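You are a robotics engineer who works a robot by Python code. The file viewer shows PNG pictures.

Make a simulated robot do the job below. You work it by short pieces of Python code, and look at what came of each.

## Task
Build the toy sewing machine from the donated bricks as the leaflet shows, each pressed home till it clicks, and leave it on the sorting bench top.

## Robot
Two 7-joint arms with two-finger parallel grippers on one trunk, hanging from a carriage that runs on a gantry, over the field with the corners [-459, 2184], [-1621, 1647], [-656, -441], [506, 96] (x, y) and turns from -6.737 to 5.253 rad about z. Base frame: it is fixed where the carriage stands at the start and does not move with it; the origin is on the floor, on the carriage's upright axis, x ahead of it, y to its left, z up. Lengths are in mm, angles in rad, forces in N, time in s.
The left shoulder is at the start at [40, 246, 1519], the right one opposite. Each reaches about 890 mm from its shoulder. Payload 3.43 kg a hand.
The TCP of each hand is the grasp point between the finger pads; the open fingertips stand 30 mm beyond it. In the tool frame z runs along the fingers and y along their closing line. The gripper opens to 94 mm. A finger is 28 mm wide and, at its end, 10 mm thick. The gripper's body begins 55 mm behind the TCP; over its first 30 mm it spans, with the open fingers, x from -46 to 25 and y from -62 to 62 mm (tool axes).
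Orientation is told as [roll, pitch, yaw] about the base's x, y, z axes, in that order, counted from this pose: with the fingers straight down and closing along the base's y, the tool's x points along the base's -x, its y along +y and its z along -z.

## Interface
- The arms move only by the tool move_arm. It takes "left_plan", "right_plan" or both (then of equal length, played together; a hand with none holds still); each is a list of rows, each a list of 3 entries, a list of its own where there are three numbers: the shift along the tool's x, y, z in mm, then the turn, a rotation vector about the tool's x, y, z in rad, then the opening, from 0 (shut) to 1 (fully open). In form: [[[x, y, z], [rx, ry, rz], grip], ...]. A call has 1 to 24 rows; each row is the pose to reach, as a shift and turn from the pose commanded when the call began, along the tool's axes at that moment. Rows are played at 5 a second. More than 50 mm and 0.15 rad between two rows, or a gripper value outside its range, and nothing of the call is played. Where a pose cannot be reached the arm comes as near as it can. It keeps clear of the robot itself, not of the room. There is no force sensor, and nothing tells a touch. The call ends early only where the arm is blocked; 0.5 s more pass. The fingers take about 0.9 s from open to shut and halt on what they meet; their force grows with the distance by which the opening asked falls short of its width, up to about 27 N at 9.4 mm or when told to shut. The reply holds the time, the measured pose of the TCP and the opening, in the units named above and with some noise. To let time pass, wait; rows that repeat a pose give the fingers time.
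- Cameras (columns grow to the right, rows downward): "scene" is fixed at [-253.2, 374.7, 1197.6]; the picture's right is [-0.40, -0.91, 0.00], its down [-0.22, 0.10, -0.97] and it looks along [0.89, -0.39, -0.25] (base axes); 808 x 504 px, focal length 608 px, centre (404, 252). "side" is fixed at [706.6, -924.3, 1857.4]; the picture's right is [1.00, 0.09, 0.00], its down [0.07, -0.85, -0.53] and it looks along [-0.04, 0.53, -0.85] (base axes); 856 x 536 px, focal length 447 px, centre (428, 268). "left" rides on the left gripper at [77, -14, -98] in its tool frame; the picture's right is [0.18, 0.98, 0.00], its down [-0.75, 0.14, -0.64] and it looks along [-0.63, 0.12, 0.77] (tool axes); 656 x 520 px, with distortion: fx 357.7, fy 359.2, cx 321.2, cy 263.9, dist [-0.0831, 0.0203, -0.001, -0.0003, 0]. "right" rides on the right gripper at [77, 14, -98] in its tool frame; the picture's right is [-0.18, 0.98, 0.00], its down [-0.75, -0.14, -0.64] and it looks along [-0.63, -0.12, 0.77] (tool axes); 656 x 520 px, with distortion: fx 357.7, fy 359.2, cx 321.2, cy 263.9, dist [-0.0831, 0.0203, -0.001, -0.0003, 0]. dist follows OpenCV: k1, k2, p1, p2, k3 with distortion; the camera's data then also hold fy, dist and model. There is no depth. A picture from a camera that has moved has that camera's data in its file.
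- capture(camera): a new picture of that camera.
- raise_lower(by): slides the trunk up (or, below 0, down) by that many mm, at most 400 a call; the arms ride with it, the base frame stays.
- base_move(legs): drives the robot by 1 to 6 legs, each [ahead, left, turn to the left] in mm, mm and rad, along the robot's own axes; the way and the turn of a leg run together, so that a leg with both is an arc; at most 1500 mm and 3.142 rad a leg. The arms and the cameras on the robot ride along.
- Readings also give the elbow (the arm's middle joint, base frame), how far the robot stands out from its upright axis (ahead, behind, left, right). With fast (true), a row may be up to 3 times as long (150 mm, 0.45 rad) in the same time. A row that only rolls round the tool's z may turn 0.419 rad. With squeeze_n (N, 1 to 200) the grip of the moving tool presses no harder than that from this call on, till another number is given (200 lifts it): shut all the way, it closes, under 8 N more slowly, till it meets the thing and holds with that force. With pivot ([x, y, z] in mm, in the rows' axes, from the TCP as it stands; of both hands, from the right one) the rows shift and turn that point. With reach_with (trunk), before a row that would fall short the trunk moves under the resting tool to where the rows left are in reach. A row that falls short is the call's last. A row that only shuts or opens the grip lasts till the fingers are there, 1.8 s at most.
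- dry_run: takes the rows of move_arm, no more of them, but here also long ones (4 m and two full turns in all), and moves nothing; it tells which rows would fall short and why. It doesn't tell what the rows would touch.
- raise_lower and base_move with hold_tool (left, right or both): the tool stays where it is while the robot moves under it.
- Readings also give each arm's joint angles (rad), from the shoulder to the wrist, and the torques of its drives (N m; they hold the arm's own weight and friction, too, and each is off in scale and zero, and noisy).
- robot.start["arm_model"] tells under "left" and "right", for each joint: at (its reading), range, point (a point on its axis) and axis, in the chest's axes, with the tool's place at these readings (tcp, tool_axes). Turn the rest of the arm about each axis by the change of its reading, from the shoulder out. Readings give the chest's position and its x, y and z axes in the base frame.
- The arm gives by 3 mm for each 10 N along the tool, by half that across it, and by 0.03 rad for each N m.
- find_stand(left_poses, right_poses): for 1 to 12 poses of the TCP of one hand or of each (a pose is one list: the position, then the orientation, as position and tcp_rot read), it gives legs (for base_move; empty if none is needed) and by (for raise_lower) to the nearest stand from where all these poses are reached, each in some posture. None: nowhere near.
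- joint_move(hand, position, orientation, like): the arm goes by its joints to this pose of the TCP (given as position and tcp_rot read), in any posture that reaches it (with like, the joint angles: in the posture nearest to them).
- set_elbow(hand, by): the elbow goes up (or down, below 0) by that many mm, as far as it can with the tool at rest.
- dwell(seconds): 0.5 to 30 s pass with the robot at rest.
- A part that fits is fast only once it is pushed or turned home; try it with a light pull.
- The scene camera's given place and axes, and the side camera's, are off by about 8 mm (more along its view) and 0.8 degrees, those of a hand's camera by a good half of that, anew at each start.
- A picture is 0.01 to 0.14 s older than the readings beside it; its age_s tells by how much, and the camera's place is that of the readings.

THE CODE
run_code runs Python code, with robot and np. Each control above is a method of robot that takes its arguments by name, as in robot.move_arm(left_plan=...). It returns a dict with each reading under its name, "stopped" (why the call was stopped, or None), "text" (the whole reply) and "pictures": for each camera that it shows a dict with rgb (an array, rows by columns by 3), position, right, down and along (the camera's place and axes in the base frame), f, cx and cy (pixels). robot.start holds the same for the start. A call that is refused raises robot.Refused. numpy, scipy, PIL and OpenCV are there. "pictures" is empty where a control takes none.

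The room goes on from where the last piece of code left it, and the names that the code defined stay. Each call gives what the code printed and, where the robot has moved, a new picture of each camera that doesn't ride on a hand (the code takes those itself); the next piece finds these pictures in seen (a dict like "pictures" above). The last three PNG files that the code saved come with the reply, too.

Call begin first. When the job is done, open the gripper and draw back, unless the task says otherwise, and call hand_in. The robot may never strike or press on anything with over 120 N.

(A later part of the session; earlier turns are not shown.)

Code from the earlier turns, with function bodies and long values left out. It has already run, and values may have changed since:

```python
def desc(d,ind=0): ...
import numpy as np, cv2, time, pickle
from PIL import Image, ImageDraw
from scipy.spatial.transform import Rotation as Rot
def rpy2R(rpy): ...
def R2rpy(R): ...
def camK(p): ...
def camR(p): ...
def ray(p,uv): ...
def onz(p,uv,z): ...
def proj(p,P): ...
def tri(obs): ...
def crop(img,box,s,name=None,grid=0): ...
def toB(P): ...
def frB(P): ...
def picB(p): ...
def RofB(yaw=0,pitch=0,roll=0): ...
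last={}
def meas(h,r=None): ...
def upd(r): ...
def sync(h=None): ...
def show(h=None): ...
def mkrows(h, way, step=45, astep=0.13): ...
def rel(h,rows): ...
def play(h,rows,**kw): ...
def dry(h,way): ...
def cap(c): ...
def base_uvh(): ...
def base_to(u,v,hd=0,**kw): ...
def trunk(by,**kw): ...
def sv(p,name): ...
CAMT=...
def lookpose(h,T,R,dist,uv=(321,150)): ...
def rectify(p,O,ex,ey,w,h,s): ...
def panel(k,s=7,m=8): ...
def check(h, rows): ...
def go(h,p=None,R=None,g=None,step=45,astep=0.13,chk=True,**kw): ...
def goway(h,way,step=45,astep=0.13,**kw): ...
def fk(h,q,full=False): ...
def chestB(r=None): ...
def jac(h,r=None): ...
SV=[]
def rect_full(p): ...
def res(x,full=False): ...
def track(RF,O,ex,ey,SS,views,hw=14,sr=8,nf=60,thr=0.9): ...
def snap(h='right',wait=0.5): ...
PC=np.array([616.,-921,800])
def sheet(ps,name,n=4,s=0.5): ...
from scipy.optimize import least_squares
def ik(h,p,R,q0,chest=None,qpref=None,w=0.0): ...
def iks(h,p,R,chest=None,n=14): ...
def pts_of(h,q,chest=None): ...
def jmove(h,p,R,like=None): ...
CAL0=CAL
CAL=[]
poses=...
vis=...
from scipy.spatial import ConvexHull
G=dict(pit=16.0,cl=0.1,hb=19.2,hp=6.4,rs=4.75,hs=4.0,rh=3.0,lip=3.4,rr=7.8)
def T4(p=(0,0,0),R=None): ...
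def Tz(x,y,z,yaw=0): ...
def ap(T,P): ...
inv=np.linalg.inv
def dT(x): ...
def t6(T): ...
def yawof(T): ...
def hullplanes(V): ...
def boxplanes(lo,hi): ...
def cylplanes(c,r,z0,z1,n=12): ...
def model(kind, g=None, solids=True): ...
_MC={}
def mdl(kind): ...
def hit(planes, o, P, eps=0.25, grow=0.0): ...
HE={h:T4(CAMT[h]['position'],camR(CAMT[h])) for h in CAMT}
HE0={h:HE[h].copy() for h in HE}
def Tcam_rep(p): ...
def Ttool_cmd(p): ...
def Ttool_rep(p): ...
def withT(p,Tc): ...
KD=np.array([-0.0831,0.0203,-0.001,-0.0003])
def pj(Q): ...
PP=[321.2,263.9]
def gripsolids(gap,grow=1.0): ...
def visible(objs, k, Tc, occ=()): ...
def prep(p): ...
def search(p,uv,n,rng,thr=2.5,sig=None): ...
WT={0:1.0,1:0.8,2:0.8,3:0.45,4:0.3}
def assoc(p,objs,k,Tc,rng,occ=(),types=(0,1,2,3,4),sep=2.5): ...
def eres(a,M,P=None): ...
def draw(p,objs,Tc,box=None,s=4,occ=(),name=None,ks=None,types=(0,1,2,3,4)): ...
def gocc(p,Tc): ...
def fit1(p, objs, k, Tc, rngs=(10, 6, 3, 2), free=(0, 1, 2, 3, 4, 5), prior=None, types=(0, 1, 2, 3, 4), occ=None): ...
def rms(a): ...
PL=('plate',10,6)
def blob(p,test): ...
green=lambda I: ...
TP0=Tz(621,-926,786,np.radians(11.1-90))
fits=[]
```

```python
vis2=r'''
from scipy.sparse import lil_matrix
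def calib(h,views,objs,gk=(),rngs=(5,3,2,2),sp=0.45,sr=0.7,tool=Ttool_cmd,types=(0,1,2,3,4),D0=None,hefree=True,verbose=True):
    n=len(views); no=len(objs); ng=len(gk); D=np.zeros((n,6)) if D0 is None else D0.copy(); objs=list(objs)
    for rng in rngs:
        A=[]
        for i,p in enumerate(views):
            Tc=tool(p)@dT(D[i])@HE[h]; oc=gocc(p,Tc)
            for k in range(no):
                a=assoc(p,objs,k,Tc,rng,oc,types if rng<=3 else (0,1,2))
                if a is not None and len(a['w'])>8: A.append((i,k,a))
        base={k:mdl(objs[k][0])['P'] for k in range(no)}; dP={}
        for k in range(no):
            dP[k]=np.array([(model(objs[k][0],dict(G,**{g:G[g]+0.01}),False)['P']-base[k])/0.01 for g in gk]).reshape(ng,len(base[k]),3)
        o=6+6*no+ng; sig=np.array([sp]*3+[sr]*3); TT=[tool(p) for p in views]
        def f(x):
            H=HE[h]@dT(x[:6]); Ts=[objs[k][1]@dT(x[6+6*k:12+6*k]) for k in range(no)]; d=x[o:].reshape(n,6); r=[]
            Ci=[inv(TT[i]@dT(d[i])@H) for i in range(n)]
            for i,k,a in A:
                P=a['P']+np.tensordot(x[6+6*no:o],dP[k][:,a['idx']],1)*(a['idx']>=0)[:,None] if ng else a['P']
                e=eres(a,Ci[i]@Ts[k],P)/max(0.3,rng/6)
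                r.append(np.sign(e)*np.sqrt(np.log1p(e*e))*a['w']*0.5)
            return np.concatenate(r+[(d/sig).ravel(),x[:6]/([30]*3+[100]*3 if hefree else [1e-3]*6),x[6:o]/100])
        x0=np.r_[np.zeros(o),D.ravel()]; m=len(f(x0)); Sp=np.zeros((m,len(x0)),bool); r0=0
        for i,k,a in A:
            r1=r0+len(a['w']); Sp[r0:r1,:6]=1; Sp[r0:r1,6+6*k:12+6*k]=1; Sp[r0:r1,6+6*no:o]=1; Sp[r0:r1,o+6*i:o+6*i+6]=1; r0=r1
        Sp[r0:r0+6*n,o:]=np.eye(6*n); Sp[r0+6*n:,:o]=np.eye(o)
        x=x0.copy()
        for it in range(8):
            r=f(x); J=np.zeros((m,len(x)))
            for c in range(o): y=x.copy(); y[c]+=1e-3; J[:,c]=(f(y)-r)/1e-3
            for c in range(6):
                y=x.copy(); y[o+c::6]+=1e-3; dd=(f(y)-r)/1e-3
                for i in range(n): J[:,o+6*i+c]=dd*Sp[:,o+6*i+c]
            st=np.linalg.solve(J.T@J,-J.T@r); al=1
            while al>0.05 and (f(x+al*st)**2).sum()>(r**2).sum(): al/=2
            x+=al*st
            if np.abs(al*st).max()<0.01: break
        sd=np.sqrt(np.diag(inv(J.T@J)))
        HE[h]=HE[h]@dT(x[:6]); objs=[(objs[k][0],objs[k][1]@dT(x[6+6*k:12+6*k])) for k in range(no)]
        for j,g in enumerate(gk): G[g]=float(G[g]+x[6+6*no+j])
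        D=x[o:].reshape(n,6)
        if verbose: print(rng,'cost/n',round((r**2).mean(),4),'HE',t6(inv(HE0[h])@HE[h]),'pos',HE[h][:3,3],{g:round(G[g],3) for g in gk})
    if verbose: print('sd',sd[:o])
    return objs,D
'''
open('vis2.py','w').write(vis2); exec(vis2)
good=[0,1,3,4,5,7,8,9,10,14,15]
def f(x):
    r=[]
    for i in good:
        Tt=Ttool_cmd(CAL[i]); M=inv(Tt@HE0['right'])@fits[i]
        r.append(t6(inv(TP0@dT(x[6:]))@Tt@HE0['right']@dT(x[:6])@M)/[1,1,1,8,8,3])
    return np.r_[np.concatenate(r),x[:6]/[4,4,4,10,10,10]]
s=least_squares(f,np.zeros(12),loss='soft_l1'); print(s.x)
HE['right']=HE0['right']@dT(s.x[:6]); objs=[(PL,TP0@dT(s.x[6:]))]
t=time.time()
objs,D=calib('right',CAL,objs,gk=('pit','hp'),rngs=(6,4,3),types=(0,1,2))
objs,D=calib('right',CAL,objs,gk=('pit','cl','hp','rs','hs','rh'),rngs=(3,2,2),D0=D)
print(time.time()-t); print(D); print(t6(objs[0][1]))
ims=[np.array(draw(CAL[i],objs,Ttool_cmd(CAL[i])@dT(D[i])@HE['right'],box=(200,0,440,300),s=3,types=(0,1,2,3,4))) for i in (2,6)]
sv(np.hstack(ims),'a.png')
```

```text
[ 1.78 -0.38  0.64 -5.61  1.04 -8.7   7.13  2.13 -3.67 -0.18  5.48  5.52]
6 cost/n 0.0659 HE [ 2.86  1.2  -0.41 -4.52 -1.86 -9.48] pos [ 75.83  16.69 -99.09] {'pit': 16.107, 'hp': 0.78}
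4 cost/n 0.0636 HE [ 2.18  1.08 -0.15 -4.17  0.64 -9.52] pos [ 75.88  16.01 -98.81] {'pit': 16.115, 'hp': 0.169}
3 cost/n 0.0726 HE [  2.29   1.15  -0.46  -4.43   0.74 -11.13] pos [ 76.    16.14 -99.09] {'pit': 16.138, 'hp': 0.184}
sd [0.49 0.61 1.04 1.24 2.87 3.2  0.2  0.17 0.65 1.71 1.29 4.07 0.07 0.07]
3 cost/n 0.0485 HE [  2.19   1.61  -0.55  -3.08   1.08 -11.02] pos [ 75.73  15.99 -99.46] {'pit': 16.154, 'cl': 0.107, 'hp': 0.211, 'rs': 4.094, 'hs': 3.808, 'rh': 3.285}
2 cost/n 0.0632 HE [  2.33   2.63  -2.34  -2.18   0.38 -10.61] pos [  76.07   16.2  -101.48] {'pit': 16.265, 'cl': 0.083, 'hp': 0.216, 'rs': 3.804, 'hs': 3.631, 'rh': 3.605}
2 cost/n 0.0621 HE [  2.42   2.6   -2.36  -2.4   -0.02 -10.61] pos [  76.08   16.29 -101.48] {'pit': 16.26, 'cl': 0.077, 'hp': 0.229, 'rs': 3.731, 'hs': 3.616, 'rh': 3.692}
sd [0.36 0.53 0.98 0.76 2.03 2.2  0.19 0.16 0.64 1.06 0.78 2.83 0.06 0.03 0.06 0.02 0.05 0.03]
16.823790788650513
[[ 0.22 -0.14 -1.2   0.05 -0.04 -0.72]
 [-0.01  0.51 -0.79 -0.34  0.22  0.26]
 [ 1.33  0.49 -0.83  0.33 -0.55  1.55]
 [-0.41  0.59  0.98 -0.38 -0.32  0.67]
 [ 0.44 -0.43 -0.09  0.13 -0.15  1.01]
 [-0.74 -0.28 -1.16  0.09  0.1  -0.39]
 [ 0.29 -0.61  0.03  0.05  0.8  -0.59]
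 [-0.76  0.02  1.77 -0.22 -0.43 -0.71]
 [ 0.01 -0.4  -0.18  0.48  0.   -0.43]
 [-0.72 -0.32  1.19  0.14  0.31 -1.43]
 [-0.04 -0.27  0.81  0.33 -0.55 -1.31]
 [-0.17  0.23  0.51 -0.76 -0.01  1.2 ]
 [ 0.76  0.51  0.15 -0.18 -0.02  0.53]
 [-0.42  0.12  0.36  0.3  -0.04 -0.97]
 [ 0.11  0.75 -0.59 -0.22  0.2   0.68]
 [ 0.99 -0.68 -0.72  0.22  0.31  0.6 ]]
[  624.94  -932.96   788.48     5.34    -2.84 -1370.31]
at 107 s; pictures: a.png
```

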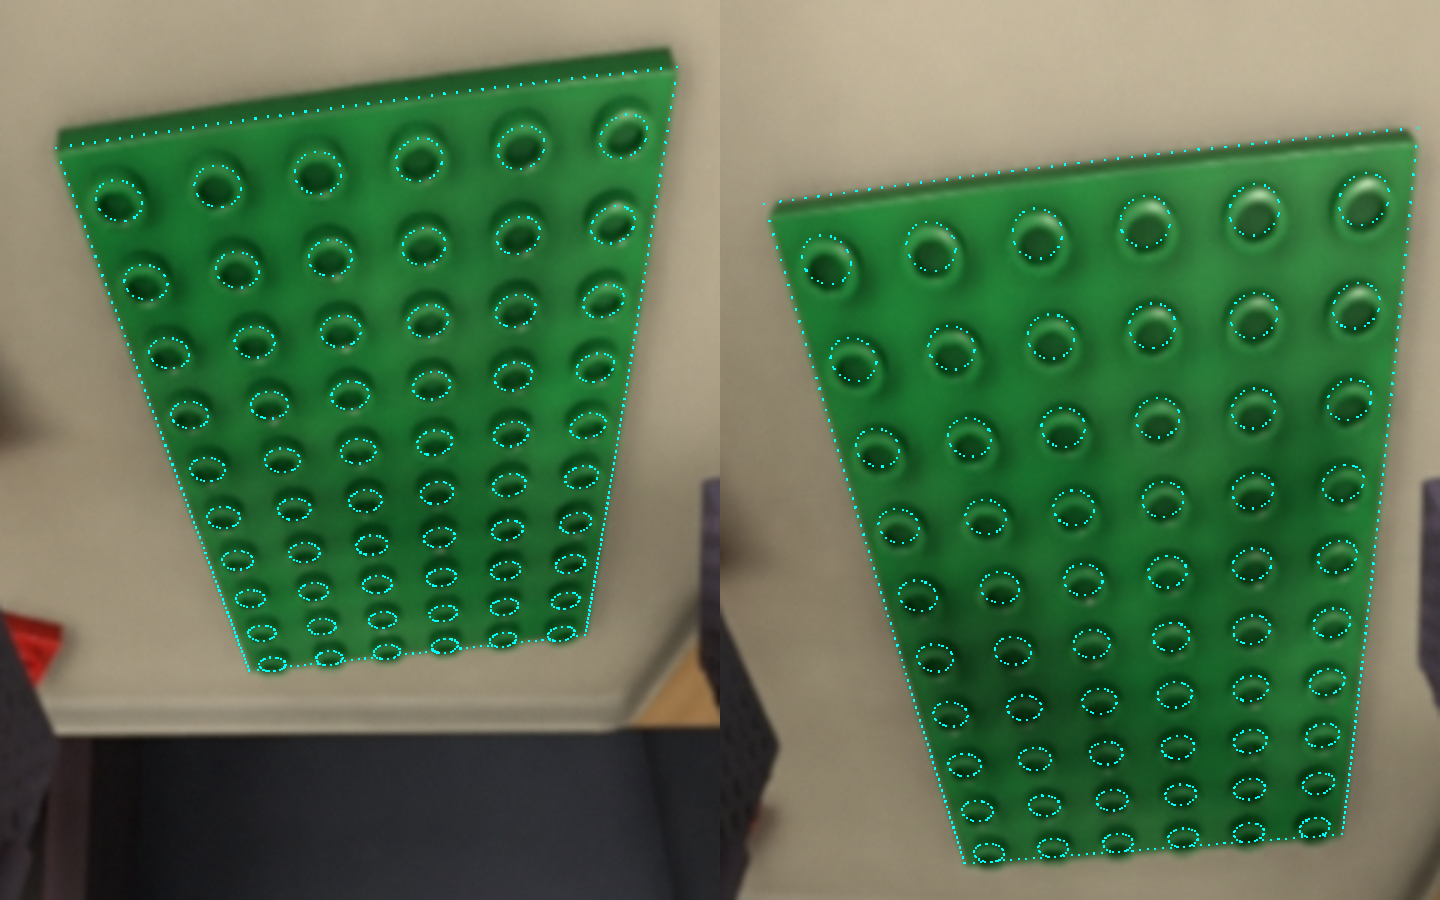

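```python
G.update(pit=16.0,cl=0.1,hp=6.4,rs=4.7,hs=4.0,rh=3.1)
objs=[(PL,objs[0][1]@T4((0,0,-6.2)))]
objs,D=calib('right',CAL,objs,rngs=(3,3,2),types=(0,1,2),D0=D)
print(t6(objs[0][1]))
objs,D=calib('right',CAL,objs,gk=('pit','hp'),rngs=(2,2),types=(0,1,2),D0=D)
print(D); print(t6(objs[0][1]))
ims=[np.array(draw(CAL[i],objs,Ttool_cmd(CAL[i])@dT(D[i])@HE['right'],box=(200,0,440,300),s=3,types=(0,1,2,3,4))) for i in (2,6)]
sv(np.hstack(ims),'a.png')
crop(CAL[2],(20,20,200,180),7,'b.png')
```

```text
3 cost/n 0.1163 HE [  2.39  -0.23  -0.32  -8.64   0.87 -13.47] pos [ 76.93  16.42 -98.1 ] {}
3 cost/n 0.1073 HE [  2.25  -0.56  -0.22  -9.46   2.6  -16.43] pos [ 77.14  16.32 -97.81] {}
2 cost/n 0.141 HE [  2.26  -0.48  -0.2   -9.29   3.77 -19.35] pos [ 77.07  16.31 -97.84] {}
sd [0.5  0.59 0.52 1.3  2.78 2.86 0.18 0.16 0.66 1.53 1.27 3.76]
[  624.94  -932.85   782.91     4.93    -5.43 -1361.61]
2 cost/n 0.1145 HE [  2.63  -0.56  -1.85 -11.52   2.97 -20.83] pos [ 78.11  16.89 -99.05] {'pit': 16.094, 'hp': 5.225}
2 cost/n 0.0884 HE [  2.2   -0.14  -2.24 -10.94   4.26 -19.97] pos [ 78.12  16.45 -99.63] {'pit': 16.1, 'hp': 5.335}
sd [0.47 0.65 1.05 1.13 2.62 2.81 0.2  0.16 0.68 1.33 1.16 3.63 0.07 0.09]
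[[-0.34  0.03 -0.42  0.2  -0.28 -0.51]
 [-0.    0.46 -0.47 -0.19 -0.17  0.36]
 [-0.24  0.45 -0.31  0.13  0.07  1.13]
 [-0.11  0.65  0.04 -0.25  0.   -0.61]
 [ 0.36 -0.53  0.21  0.25  0.22  0.34]
 [-0.03  0.   -1.04 -0.03 -0.15 -0.31]
 [ 0.27 -0.81 -0.48  0.15  0.38 -0.39]
 [-0.62  0.27  0.48 -0.24  0.01 -0.16]
 [-0.16 -0.34  0.22  0.31 -0.04 -0.37]
 [ 0.42 -0.27  0.63  0.11 -0.12 -1.3 ]
 [ 0.04  0.   -0.05  0.11 -0.09 -0.27]
 [-0.11  0.39  0.43 -0.44 -0.12  0.72]
 [ 0.47  0.11  0.37 -0.05  0.1   0.72]
 [-0.39 -0.28  0.39 -0.01 -0.22  0.24]
 [ 0.33  0.57 -0.01 -0.37  0.21  0.41]
 [ 0.35 -0.69  0.08  0.32  0.15 -0.02]]
[  625.15  -932.81   784.32    -5.89    -0.8  -1362.05]
at 107 s; pictures: a.png, b.png
```

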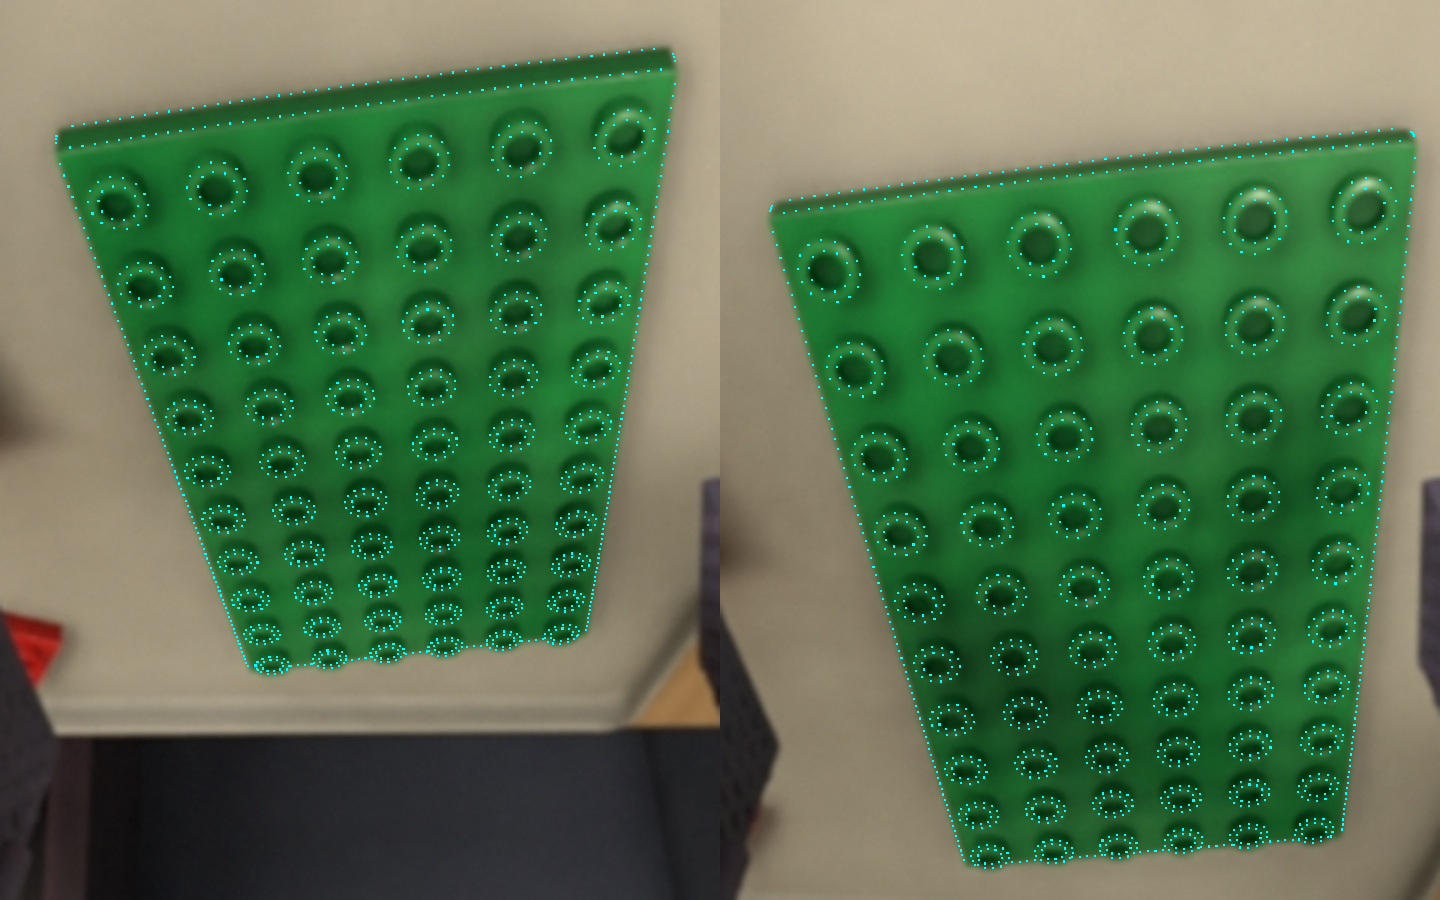

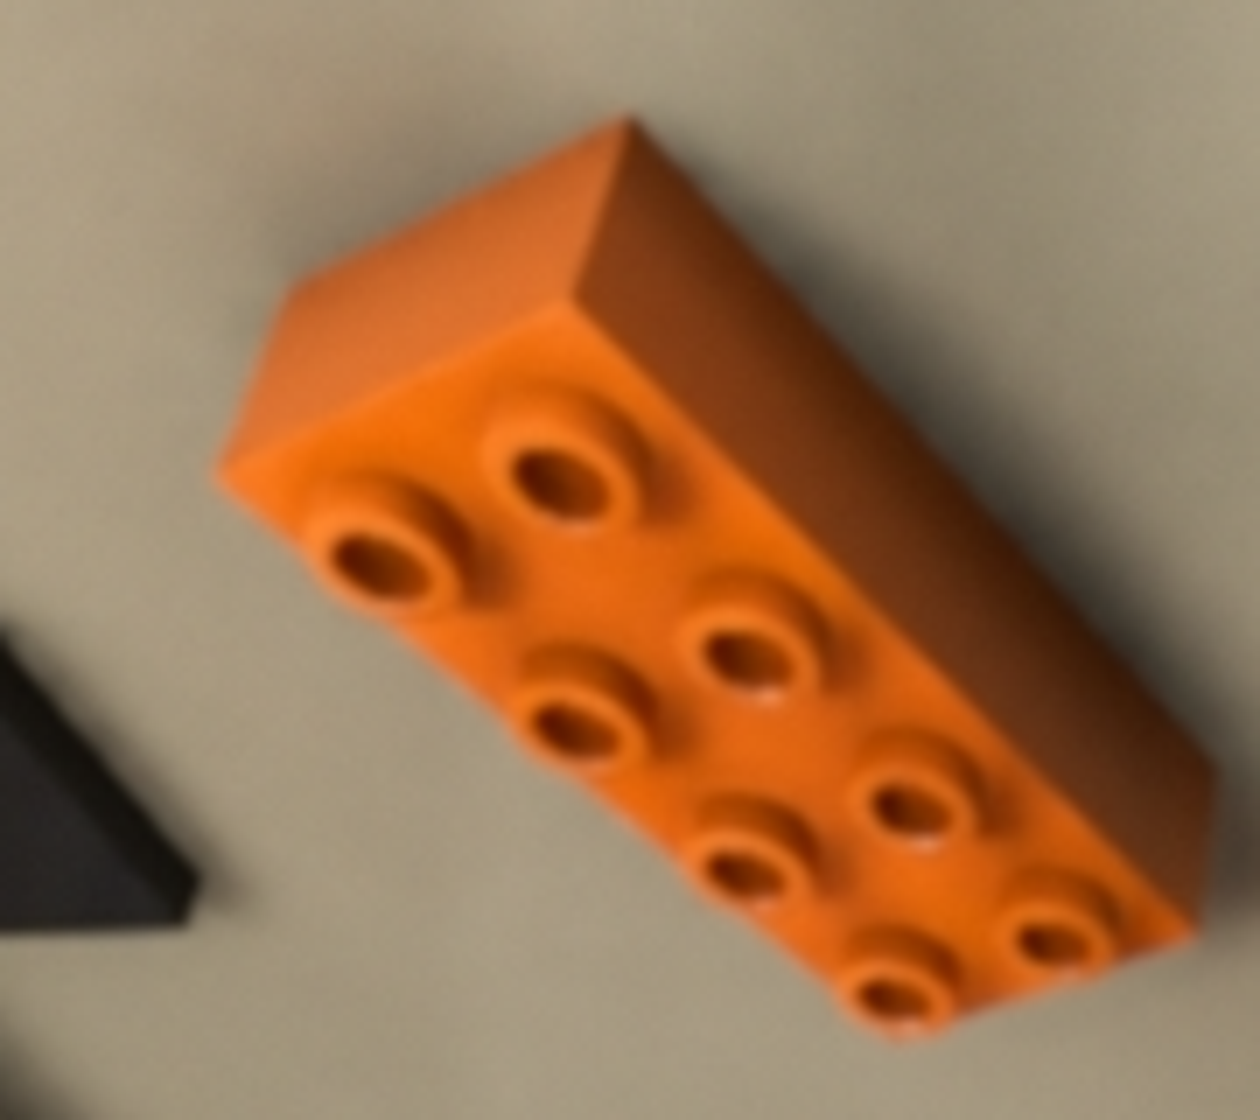

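```python
vis3=r'''
def gradimg(p,s):
    k='g%g'%s
    if k not in p:
        I=cv2.GaussianBlur(p['rgb'].astype(np.float32),(0,0),s); p[k]=(cv2.Sobel(I,-1,1,0)/8,cv2.Sobel(I,-1,0,1)/8)
    return p[k]
def coarse(p,Tc,kind,xy,z,yaws,span=8,st=1.0,occ=None):
    gx,gy=gradimg(p,1.3); best=[]; occ=gocc(p,Tc) if occ is None else occ; Ci=inv(Tc)
    d=np.arange(-span,span+.01,st); dx,dy=[a.ravel() for a in np.meshgrid(d,d)]
    for yaw in yaws:
        T=Tz(xy[0],xy[1],z,yaw); idx,P,Tn,Y=visible([(kind,T)],0,Tc,occ); s=(Y<3)|(Y==4)
        if s.sum()<8: continue
        P,Tn,Y=P[s],Tn[s],Y[s]; W=ap(T,P); uv=pj(ap(Ci,W)); t=pj(ap(Ci@T,P+.2*Tn))-uv; t/=np.linalg.norm(t,axis=1)[:,None]+1e-9
        WW=(W[None]+np.c_[dx,dy,0*dx][:,None]).reshape(-1,3); U=pj(ap(Ci,WW)).astype(np.float32).reshape(len(dx),-1,2)
        a=cv2.remap(gx,U[...,0],U[...,1],1); b=cv2.remap(gy,U[...,0],U[...,1],1)
        g=np.linalg.norm(-a*t[None,:,1,None]+b*t[None,:,0,None],axis=2); w=np.where(Y<3,1,0.4)
        sc=(np.sqrt(g)*w).sum(1)/w.sum(); j=sc.argmax(); best.append((sc[j],xy[0]+dx[j],xy[1]+dy[j],yaw))
    s,x,y,yaw=max(best); return Tz(x,y,z,yaw),s
def yawset(kind):
    sh,nx,ny=kind
    if sh=='round': return [0]
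    return np.arange(0,2*np.pi if sh=='slope' else (np.pi/2 if nx==ny else np.pi),0.05)-(np.pi if sh=='slope' else (np.pi/4 if nx==ny else np.pi/2))
def Tcr(p): return Ttool_rep(p)@HE[p['hand']]
def Tcc(p): return Ttool_cmd(p)@HE[p['hand']]
'''
open('vis3.py','w').write(vis3); exec(vis3)
for p in SV: p.update(gap=93.7,hand='right')
G.update(pit=16.0,cl=0.1,hp=6.4,rs=4.7,hs=4.0,rh=3.1)
B24=('brick',4,2);B22=('brick',2,2);B28=('brick',8,2);P22=('plate',2,2);TI=('tile',2,2);SL=('slope',2,2);RD=('round',1,1)
ZT=784.
picks={'or22a':(B22,SV[1],(87,37)),'yelA':(P22,SV[1],(210,10)),'g1':(RD,SV[1],(271,3)),'g2':(RD,SV[1],(335,10)),'g3':(RD,SV[1],(395,22)),'orS':(SL,SV[1],(192,125)),'yelB':(P22,SV[1],(144,168)),
 'redA':(P22,SV[1],(229,196)),'or28':(B28,SV[1],(329,157)),'redB':(B22,SV[1],(300,250)),'blu3':(B24,SV[1],(228,287)),'bluS':(SL,SV[1],(66,190)),'blk':(B22,SV[1],(88,261)),
 'blu1':(B24,SV[0],(158,38)),'blu2':(B24,SV[0],(377,206)),'or22b':(B22,SV[0],(301,298)),'or24':(B24,CAL[1],(152,95)),'redC':(P22,CAL[0],(128,143)),'tile':(TI,CAL[1],(42,122))}
W={}
for n,(kind,p,uv) in picks.items():
    Tc=Tcr(p); xy=onz(withT(p,Tc),uv,ZT+mdl(kind)['h']*0.7)
    T,sc=coarse(p,Tc,kind,xy,ZT,yawset(kind))
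    T2,a=fit1(p,[(kind,T)],0,Tc,rngs=(3,2),free=(0,1,5))
    W[n]=(kind,T2); print(n,T2[:3,3],round(yawof(T2),3),round(float(sc),2),rms(a))
W['plate']=(PL,Tz(625,-932.8,ZT,-1.362))
for nm,p in (('a.png',SV[0]),('b.png',SV[1]),('c.png',CAL[1])):
    draw(p,list(W.values()),Tcr(p),box=(0,0,656,340),s=2.3,occ=gocc(p,Tcr(p)),name=nm,types=(0,1,2,4))
```

```text
or22a [ 456.48 -625.53  784.  ] 0.275 4.13 0.44
yelA [ 451.83 -534.18  784.  ] -0.097 4.33 0.34
g1 [ 460.46 -493.25  784.  ] -0.268 3.16 0.63
g2 [ 467.45 -446.59  784.  ] 0.0 2.85 0.65
g3 [ 486.31 -414.13  784.  ] -0.041 3.1 0.43
orS [ 531.08 -575.02  784.  ] 2.253 4.29 0.69
yelB [ 555.66 -628.08  784.  ] -0.2 4.63 0.59
redA [ 592.81 -563.74  784.  ] 0.03 4.6 0.73
or28 [ 569.99 -470.81  784.  ] -1.567 4.44 0.65
redB [ 654.29 -512.1   784.  ] 0.726 4.86 0.68
blu3 [ 686.54 -589.53  784.  ] -1.478 4.29 0.77
bluS [ 562.84 -706.4   784.  ] -2.398 4.71 0.62
blk [ 636.45 -728.98  784.  ] 0.539 5.12 0.76
blu1 [ 443.25 -714.11  784.  ] 1.546 3.72 0.42
blu2 [ 628.39 -627.38  784.  ] 1.516 4.73 0.58
or22b [ 691.66 -735.21  784.  ] 0.191 4.53 0.59
or24 [ 511.02 -896.31  784.  ] -1.129 4.47 0.49
redC [  523.72 -1009.93   784.  ] -0.419 4.37 0.67
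tile [ 429.35 -918.09  784.  ] 0.043 4.23 0.49
at 107 s; pictures: a.png, b.png, c.png
```

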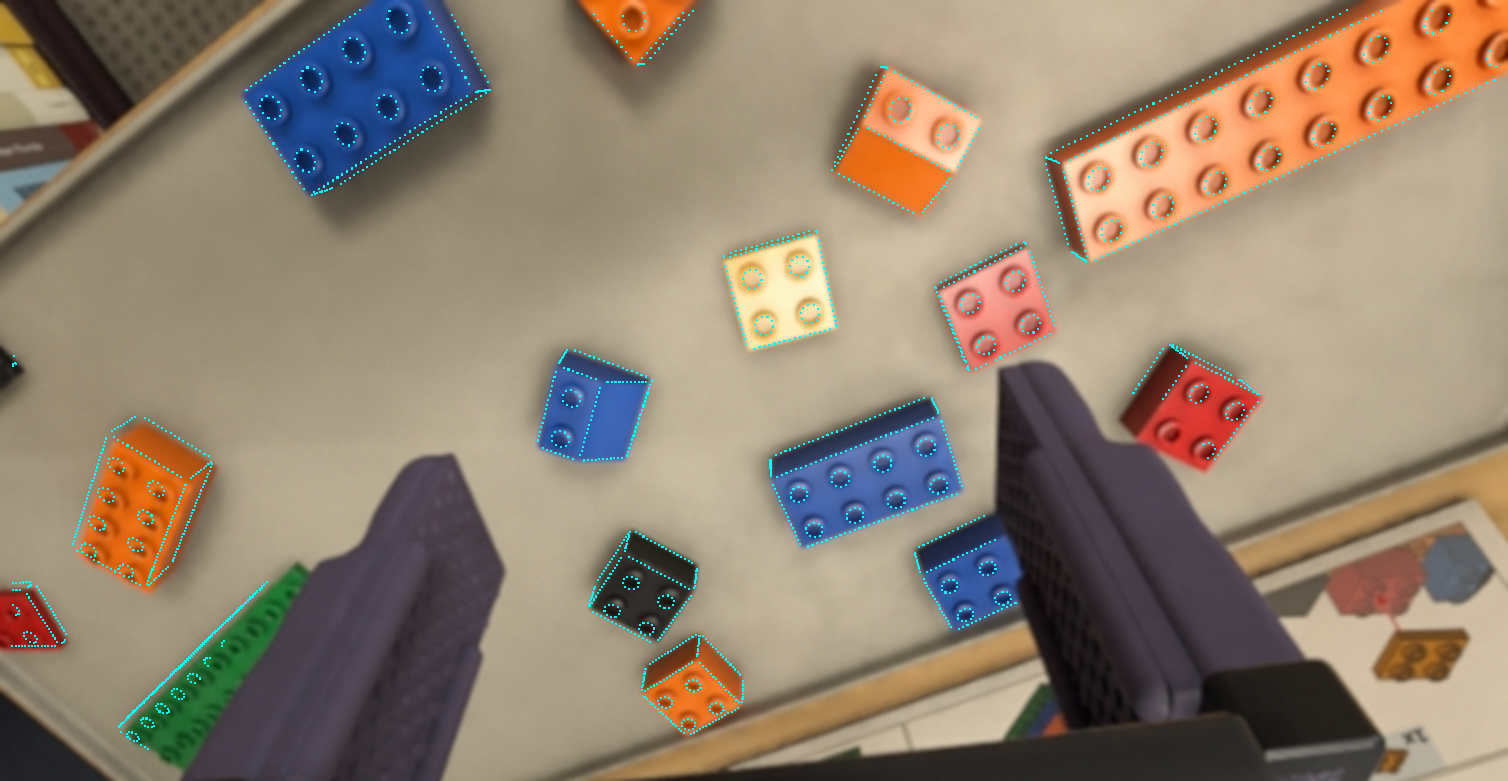

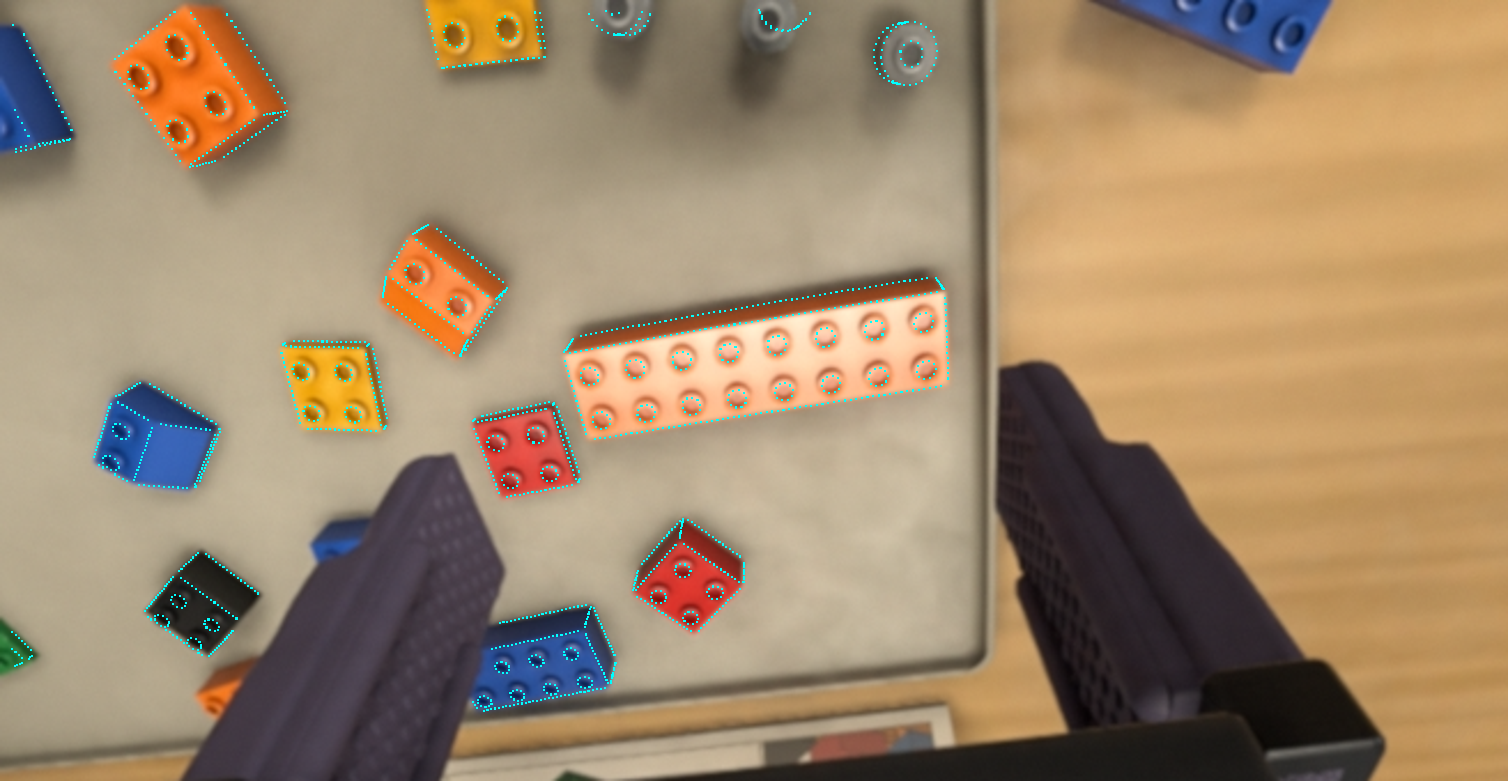

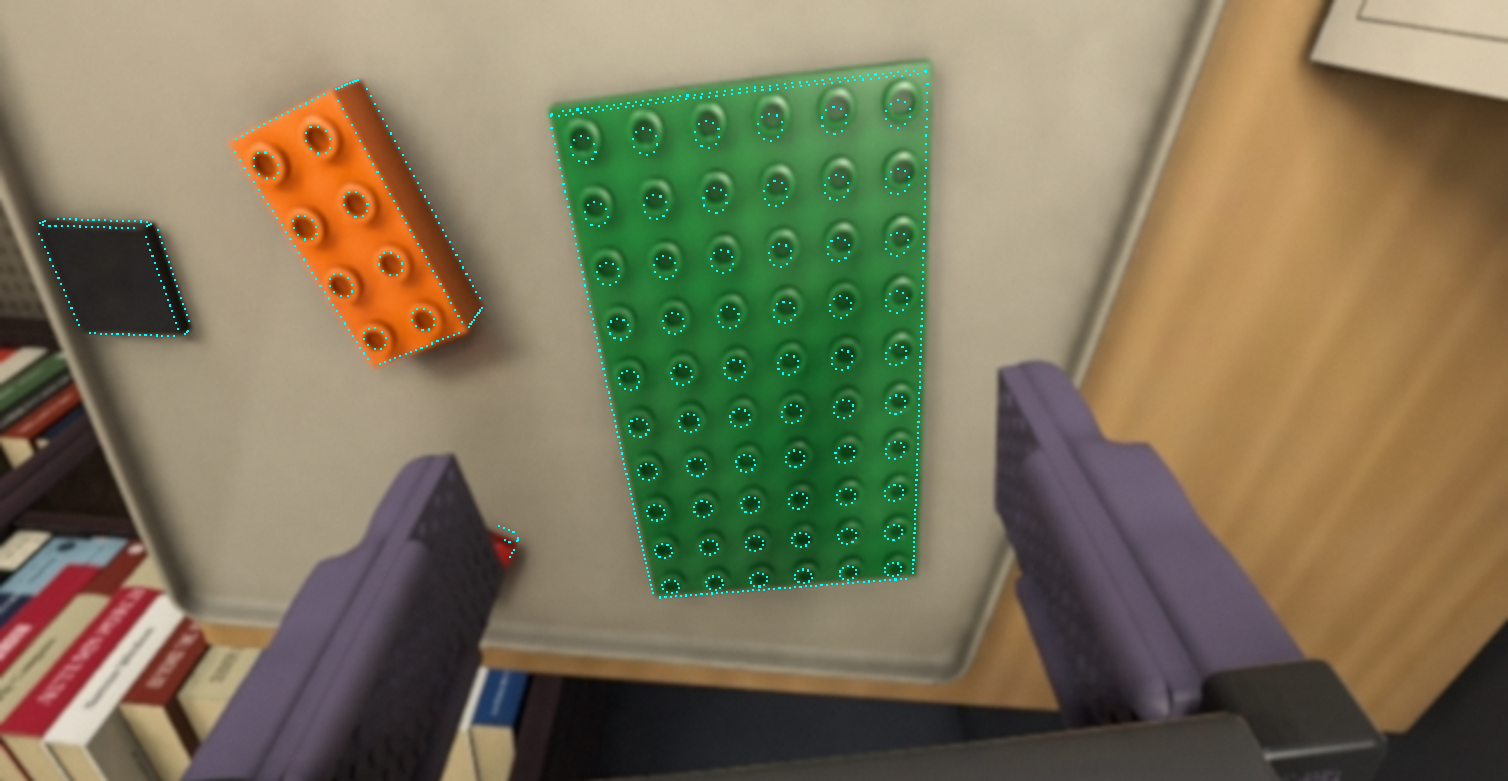

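```python
names=['or24','redC','tile','blk','or22b']
ob=[objs[0]]
for n,i in zip(names,[1,0,1,8,8]):
    kind,T=W[n]; p=CAL[i]; Tc=Ttool_cmd(p)@dT(D[i])@HE['right']
    T,sc=coarse(p,Tc,kind,T[:2,3],ZT,yawof(T)+np.arange(-.1,.11,.05),span=5)
    T,a=fit1(p,[(kind,T)],0,Tc,rngs=(3,2),free=(0,1,5)); ob.append((kind,T)); print(n,T[:3,3],rms(a))
GAM=[1.0]
def prep(p):
    k='f32_%g'%GAM[0]
    if k not in p:
        I=p['rgb'].astype(np.float32)
        if GAM[0]!=1: I=(I/128)**GAM[0]*128/GAM[0]
        p[k]=cv2.GaussianBlur(I,(0,0),0.6)
    return p[k]
HEb=HE['right'].copy(); Gb=dict(G); RES={}
for gam in (1.0,2.2):
    GAM[0]=gam; HE['right']=HEb.copy(); G.update(Gb)
    o2,D2=calib('right',CAL,ob,gk=(),rngs=(3,),D0=D,types=(0,1,2,4))
    o2,D2=calib('right',CAL,o2,gk=('cl','hb','hp','hs','rh'),rngs=(2,2),D0=D2,types=(0,1,2,4))
    for k,T in o2: print(k,T[:3,3],T[:3,2]*1000,round(yawof(T),3))
    print(D2.std(0)); RES[gam]=(HE['right'].copy(),dict(G),o2,D2)
```

```text
or24 [ 511.3  -897.71  784.  ] 0.43
redC [  522.87 -1013.08   784.  ] 0.61
tile [ 429.93 -919.37  784.  ] 0.51
blk [ 633.99 -729.5   784.  ] 0.66
or22b [ 689.48 -737.17  784.  ] 0.74
3 cost/n 0.0477 HE [  2.04  -0.41  -1.94 -11.81   2.26 -13.39] pos [ 78.16  16.3  -99.23] {}
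sd [ 0.31  0.48  0.49  0.78  1.68  1.77  0.17  0.16  0.63  1.29  0.95  2.35  0.27  0.22  0.65  2.99  2.95  2.73  0.38  0.41  0.79  7.61 11.14  8.02  0.22  0.47
  0.67  9.4   8.18  6.83  0.49  0.38  0.73  8.12  7.61  6.95  0.45  0.35  0.7   5.61  6.46  5.15]
2 cost/n 0.0486 HE [  2.33  -0.43  -0.61 -10.78   1.63 -14.24] pos [ 77.28  16.42 -98.19] {'cl': 0.314, 'hb': 18.534, 'hp': 5.496, 'hs': 4.449, 'rh': 2.711}
2 cost/n 0.0428 HE [  2.31  -0.48  -0.48 -10.71   1.8  -14.56] pos [ 77.24  16.4  -98.06] {'cl': 0.32, 'hb': 18.482, 'hp': 5.36, 'hs': 4.544, 'rh': 2.691}
sd [0.25 0.45 0.49 0.59 1.3  1.37 0.16 0.15 0.63 0.91 0.71 1.83 0.23 0.19 0.64 2.33 2.11 2.1  0.3  0.29 0.7  5.74 8.54 5.59 0.21 0.37 0.65 7.1  5.22 4.82 0.37
 0.31 0.68 5.38 4.85 4.45 0.36 0.3  0.67 4.44 5.37 3.98 0.02 0.09 0.06 0.06 0.02]
('plate', 10, 6) [ 624.96 -932.51  784.94] [  0.32   3.76 999.99] -1.368
('brick', 4, 2) [ 512.48 -897.33  784.83] [   2.6     0.77 1000.  ] -1.137
('plate', 2, 2) [  523.16 -1011.93   785.32] [ -8.75  10.54 999.91] -0.422
('tile', 2, 2) [ 432.   -917.91  785.15] [ 10.18 -11.45 999.88] 0.032
('brick', 2, 2) [ 635.58 -730.55  783.95] [-14.45   5.56 999.88] 0.538
('brick', 2, 2) [ 690.47 -738.23  784.11] [-12.26   2.72 999.92] 0.183
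[0.32 0.41 0.42 0.54 0.23 1.1 ]
3 cost/n 0.034 HE [  2.43  -0.67  -1.22 -11.94   0.68 -13.12] pos [ 77.82  16.63 -98.5 ] {}
sd [ 0.32  0.48  0.49  0.78  1.71  1.76  0.17  0.16  0.63  1.3   0.94  2.36  0.27  0.22  0.65  3.16  2.79  2.81  0.37  0.37  0.76  7.42 10.92  7.7   0.24  0.47
  0.67 12.26 11.1   7.93  0.5   0.39  0.76 12.03  8.97  7.85  0.46  0.36  0.7   6.91  6.77  5.51]
2 cost/n 0.0402 HE [  2.49  -0.82  -0.38 -11.88   0.84 -13.98] pos [ 77.39  16.61 -97.76] {'cl': 0.274, 'hb': 19.099, 'hp': 6.011, 'hs': 4.209, 'rh': 2.829}
2 cost/n 0.0396 HE [  2.52  -0.86  -0.34 -11.98   0.79 -14.08] pos [ 77.4   16.64 -97.71] {'cl': 0.278, 'hb': 19.091, 'hp': 5.97, 'hs': 4.231, 'rh': 2.821}
sd [0.26 0.45 0.5  0.59 1.35 1.4  0.16 0.15 0.63 0.95 0.72 1.87 0.24 0.19 0.64 2.48 2.01 2.16 0.3  0.28 0.7  5.43 8.17 5.23 0.23 0.38 0.65 8.04 8.05 5.51 0.39
 0.32 0.69 7.79 6.18 5.29 0.37 0.3  0.67 5.01 5.17 4.03 0.02 0.1  0.07 0.06 0.02]
('plate', 10, 6) [ 624.95 -932.5   784.81] [ -1.1    4.79 999.99] -1.369
('brick', 4, 2) [ 512.57 -897.28  784.11] [ -3.37   7.1  999.97] -1.137
('plate', 2, 2) [  523.25 -1011.86   785.21] [ -7.28  23.6  999.7 ] -0.42
('tile', 2, 2) [ 432.37 -917.82  784.4 ] [ -7.96  10.38 999.91] 0.039
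('brick', 2, 2) [ 635.41 -731.09  784.08] [ -7.53   5.92 999.95] 0.539
('brick', 2, 2) [ 690.33 -738.51  784.1 ] [ -9.3    2.31 999.95] 0.179
[0.3  0.43 0.4  0.55 0.26 1.19]
at 107 s; pictures: none, as the robot has not moved
```

```python
GAM[0]=2.2
HE['right'],g_,o2,D2=RES[2.2]; G.update(pit=16.0,cl=0.25,hb=19.2,hp=6.2,rs=4.6,hs=4.2,rh=2.85)
o2,D2=calib('right',CAL,o2,gk=('rs','rh','hs'),rngs=(2,),D0=D2)
print(G)
G.update(rs=4.6,hs=4.2,rh=2.85)
o2,D2=calib('right',CAL,o2,rngs=(2,),D0=D2,types=(0,1,2,4))
for k,T in o2: print(k,T[:3,3],T[:3,2]*1000,round(yawof(T),3))
for n,o in zip(['plate']+names,o2): W[n]=o
def tool_overlay(p,segs,box,s,name=None):
    im=crop(p,box,s); d=ImageDraw.Draw(im)
    for A,B in segs:
        P=np.linspace(A,B,int(np.linalg.norm(np.array(A)-B))+1); uv=pj(ap(inv(HE[p['hand']]),P))
        for u,v in uv:
            x=(u-box[0]+.5)*s; y=(v-box[1]+.5)*s; d.rectangle([x-1,y-1,x,y],fill=(0,255,255))
    if name: im.save(name)
    return im
def fsegs(gap):
    o=[]
    for sg in(-1,1):
        y=sg*gap/2
        o+=[((14,y,-20),(14,y,30)),((-14,y,-20),(-14,y,30)),((-14,y,30),(14,y,30)),((14,y,30),(14,y+sg*10,30)),((14,y+sg*10,30),(14,y+sg*10,0))]
    return o
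p=CAL[4]
A=np.array(tool_overlay(p,fsegs(93.7),(110,170,250,330),5)); B=np.array(tool_overlay(p,fsegs(93.7),(410,140,550,300),5))
sv(np.hstack([A,B]),'a.png')
```

```text
2 cost/n 0.0387 HE [  2.45  -0.82  -0.71 -12.48   1.16 -14.14] pos [ 77.61  16.6  -98.02] {'rs': 4.555, 'rh': 2.816, 'hs': 3.974}
sd [0.25 0.45 0.48 0.55 1.27 1.32 0.16 0.15 0.62 0.83 0.62 1.76 0.23 0.19 0.63 2.14 1.86 2.02 0.29 0.27 0.69 5.28 7.8  5.11 0.19 0.36 0.64 7.99 7.64 5.41 0.36
 0.3  0.68 7.04 5.54 5.06 0.35 0.28 0.66 4.78 4.63 3.98 0.02 0.02 0.04]
{'pit': 16.0, 'cl': 0.25, 'hb': 19.2, 'hp': 6.2, 'rs': 4.554870600379741, 'hs': 3.9735187221360078, 'rh': 2.8160504994704496, 'lip': 3.4, 'rr': 7.8}
2 cost/n 0.0397 HE [  2.45  -0.79  -0.58 -12.02   1.02 -13.93] pos [ 77.51  16.58 -97.94] {}
sd [0.26 0.45 0.49 0.58 1.34 1.38 0.16 0.15 0.62 0.93 0.68 1.85 0.23 0.19 0.63 2.2  1.99 2.14 0.3  0.28 0.7  5.28 8.22 5.33 0.2  0.38 0.65 8.03 7.68 5.48 0.38
 0.31 0.69 7.71 6.12 5.25 0.36 0.29 0.66 4.86 4.71 4.01]
('plate', 10, 6) [ 624.94 -932.5   784.63] [ -1.13   4.94 999.99] -1.369
('brick', 4, 2) [ 512.46 -897.27  783.98] [ -3.62   6.87 999.97] -1.137
('plate', 2, 2) [  523.14 -1011.9    785.04] [ -8.61  20.08 999.76] -0.42
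('tile', 2, 2) [ 432.1  -917.82  784.16] [-10.54   5.86 999.93] 0.039
('brick', 2, 2) [ 635.47 -730.81  783.92] [ -7.48   5.65 999.96] 0.54
('brick', 2, 2) [ 690.46 -738.26  783.99] [-10.07   0.87 999.95] 0.179
at 107 s; pictures: a.png
```

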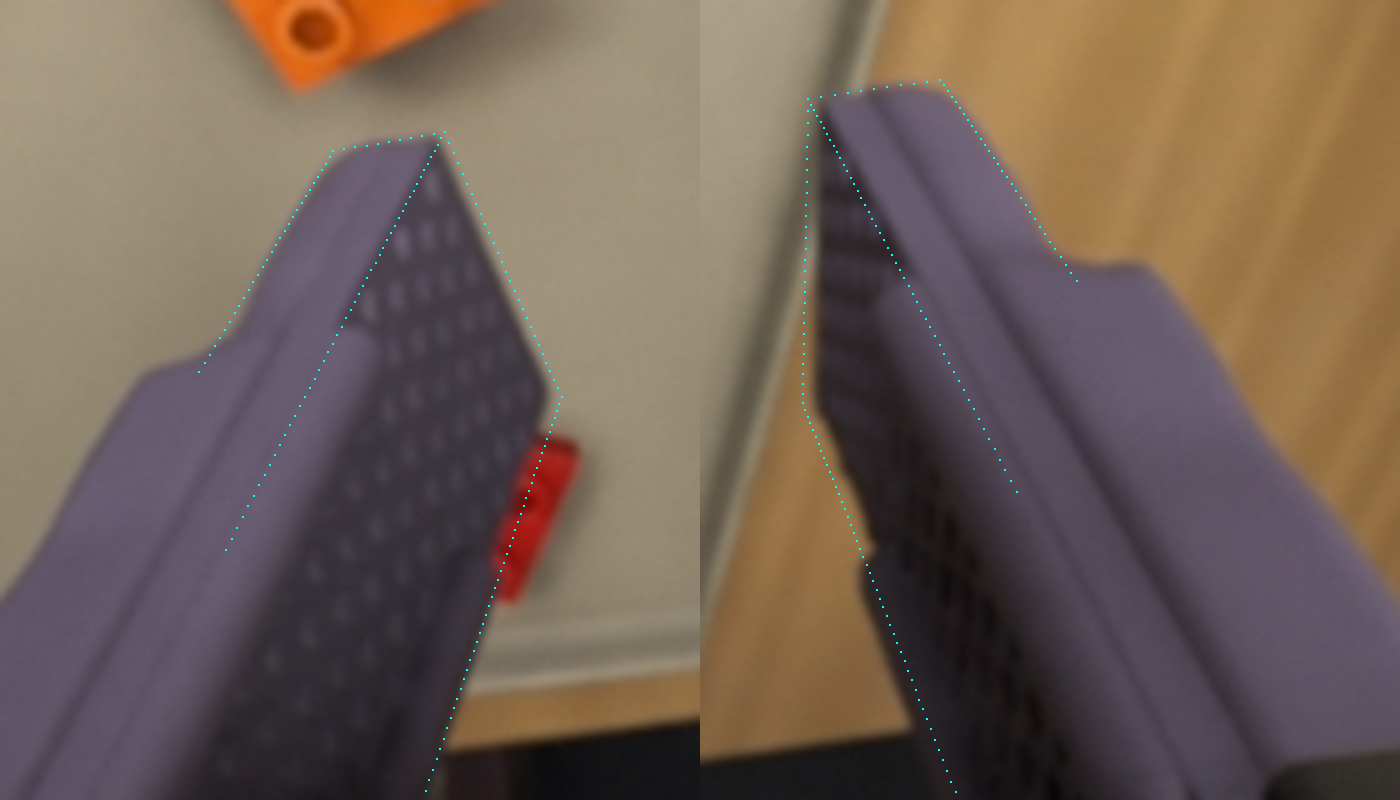

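```python
open('vis4.py','w').write(r'''
GAM=[2.2]
def prep(p):
    k='f32_%g'%GAM[0]
    if k not in p:
        I=p['rgb'].astype(np.float32)
        if GAM[0]!=1: I=(I/128)**GAM[0]*128/GAM[0]
        p[k]=cv2.GaussianBlur(I,(0,0),0.6)
    return p[k]
''')
pickle.dump((HE,G,W),open('state.pkl','wb'))
def shift_cmd_trunk(by,**kw):
    # keep my commanded frame through a trunk move where possible
    return trunk(by,**kw)
trunk(-50,hold_tool='right'); show(); print(last['chest position'],toB(last['left_elbow']))
TPl=W['plate'][1]; yaw=yawof(TPl)
ztop=TPl[2,3]+G['hp']+G['hs']
go('right',[TPl[0,3],TPl[1,3],ztop+30+40],RofB(yaw),g=38/94); show('right')
p=snap(wait=1.0); Tc=Tcc(p)
T,a=fit1(p,[(PL,TPl)],0,Tc,rngs=(6,3,2),prior=[5,5,5,6,6,30]); print(t6(inv(TPl)@T),rms(a),len(a['w']))
draw(p,[(PL,T)],Tc,box=(100,0,560,340),s=3,occ=gocc(p,Tc),name='a.png',types=(0,1,2,4))
```

```text
left pos [720.11 336.17 899.3 ] rpy [-0.0, -0.5, 0.798] gap 94.1 cmd-meas [0. 0. 0.] q [-0.316, 0.082, 0.445, 2.351, 0.005, -1.639, 0.435]
right pos [ 604.36 -905.67  922.4 ] rpy [-0.002, 0.005, -0.599] gap 93.7 cmd-meas [0. 0. 0.] q [-0.241, 1.986, -0.834, 1.297, -0.557, 0.642, 2.117]
[394.0, 51.9, 1244.4] [344.22 170.28 915.6 ]
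right pos [ 623.94 -932.9   864.9 ] rpy [0.007, 0.004, -1.368] gap 38.2 cmd-meas [1.   0.4  0.13] q [-0.777, 1.773, -0.187, 0.958, -0.752, 0.635, 2.674]
[-1.08 -0.45 -1.97 -2.36  0.71  0.89] 0.43 1063
at 112 s; pictures: scene, side, a.png
```

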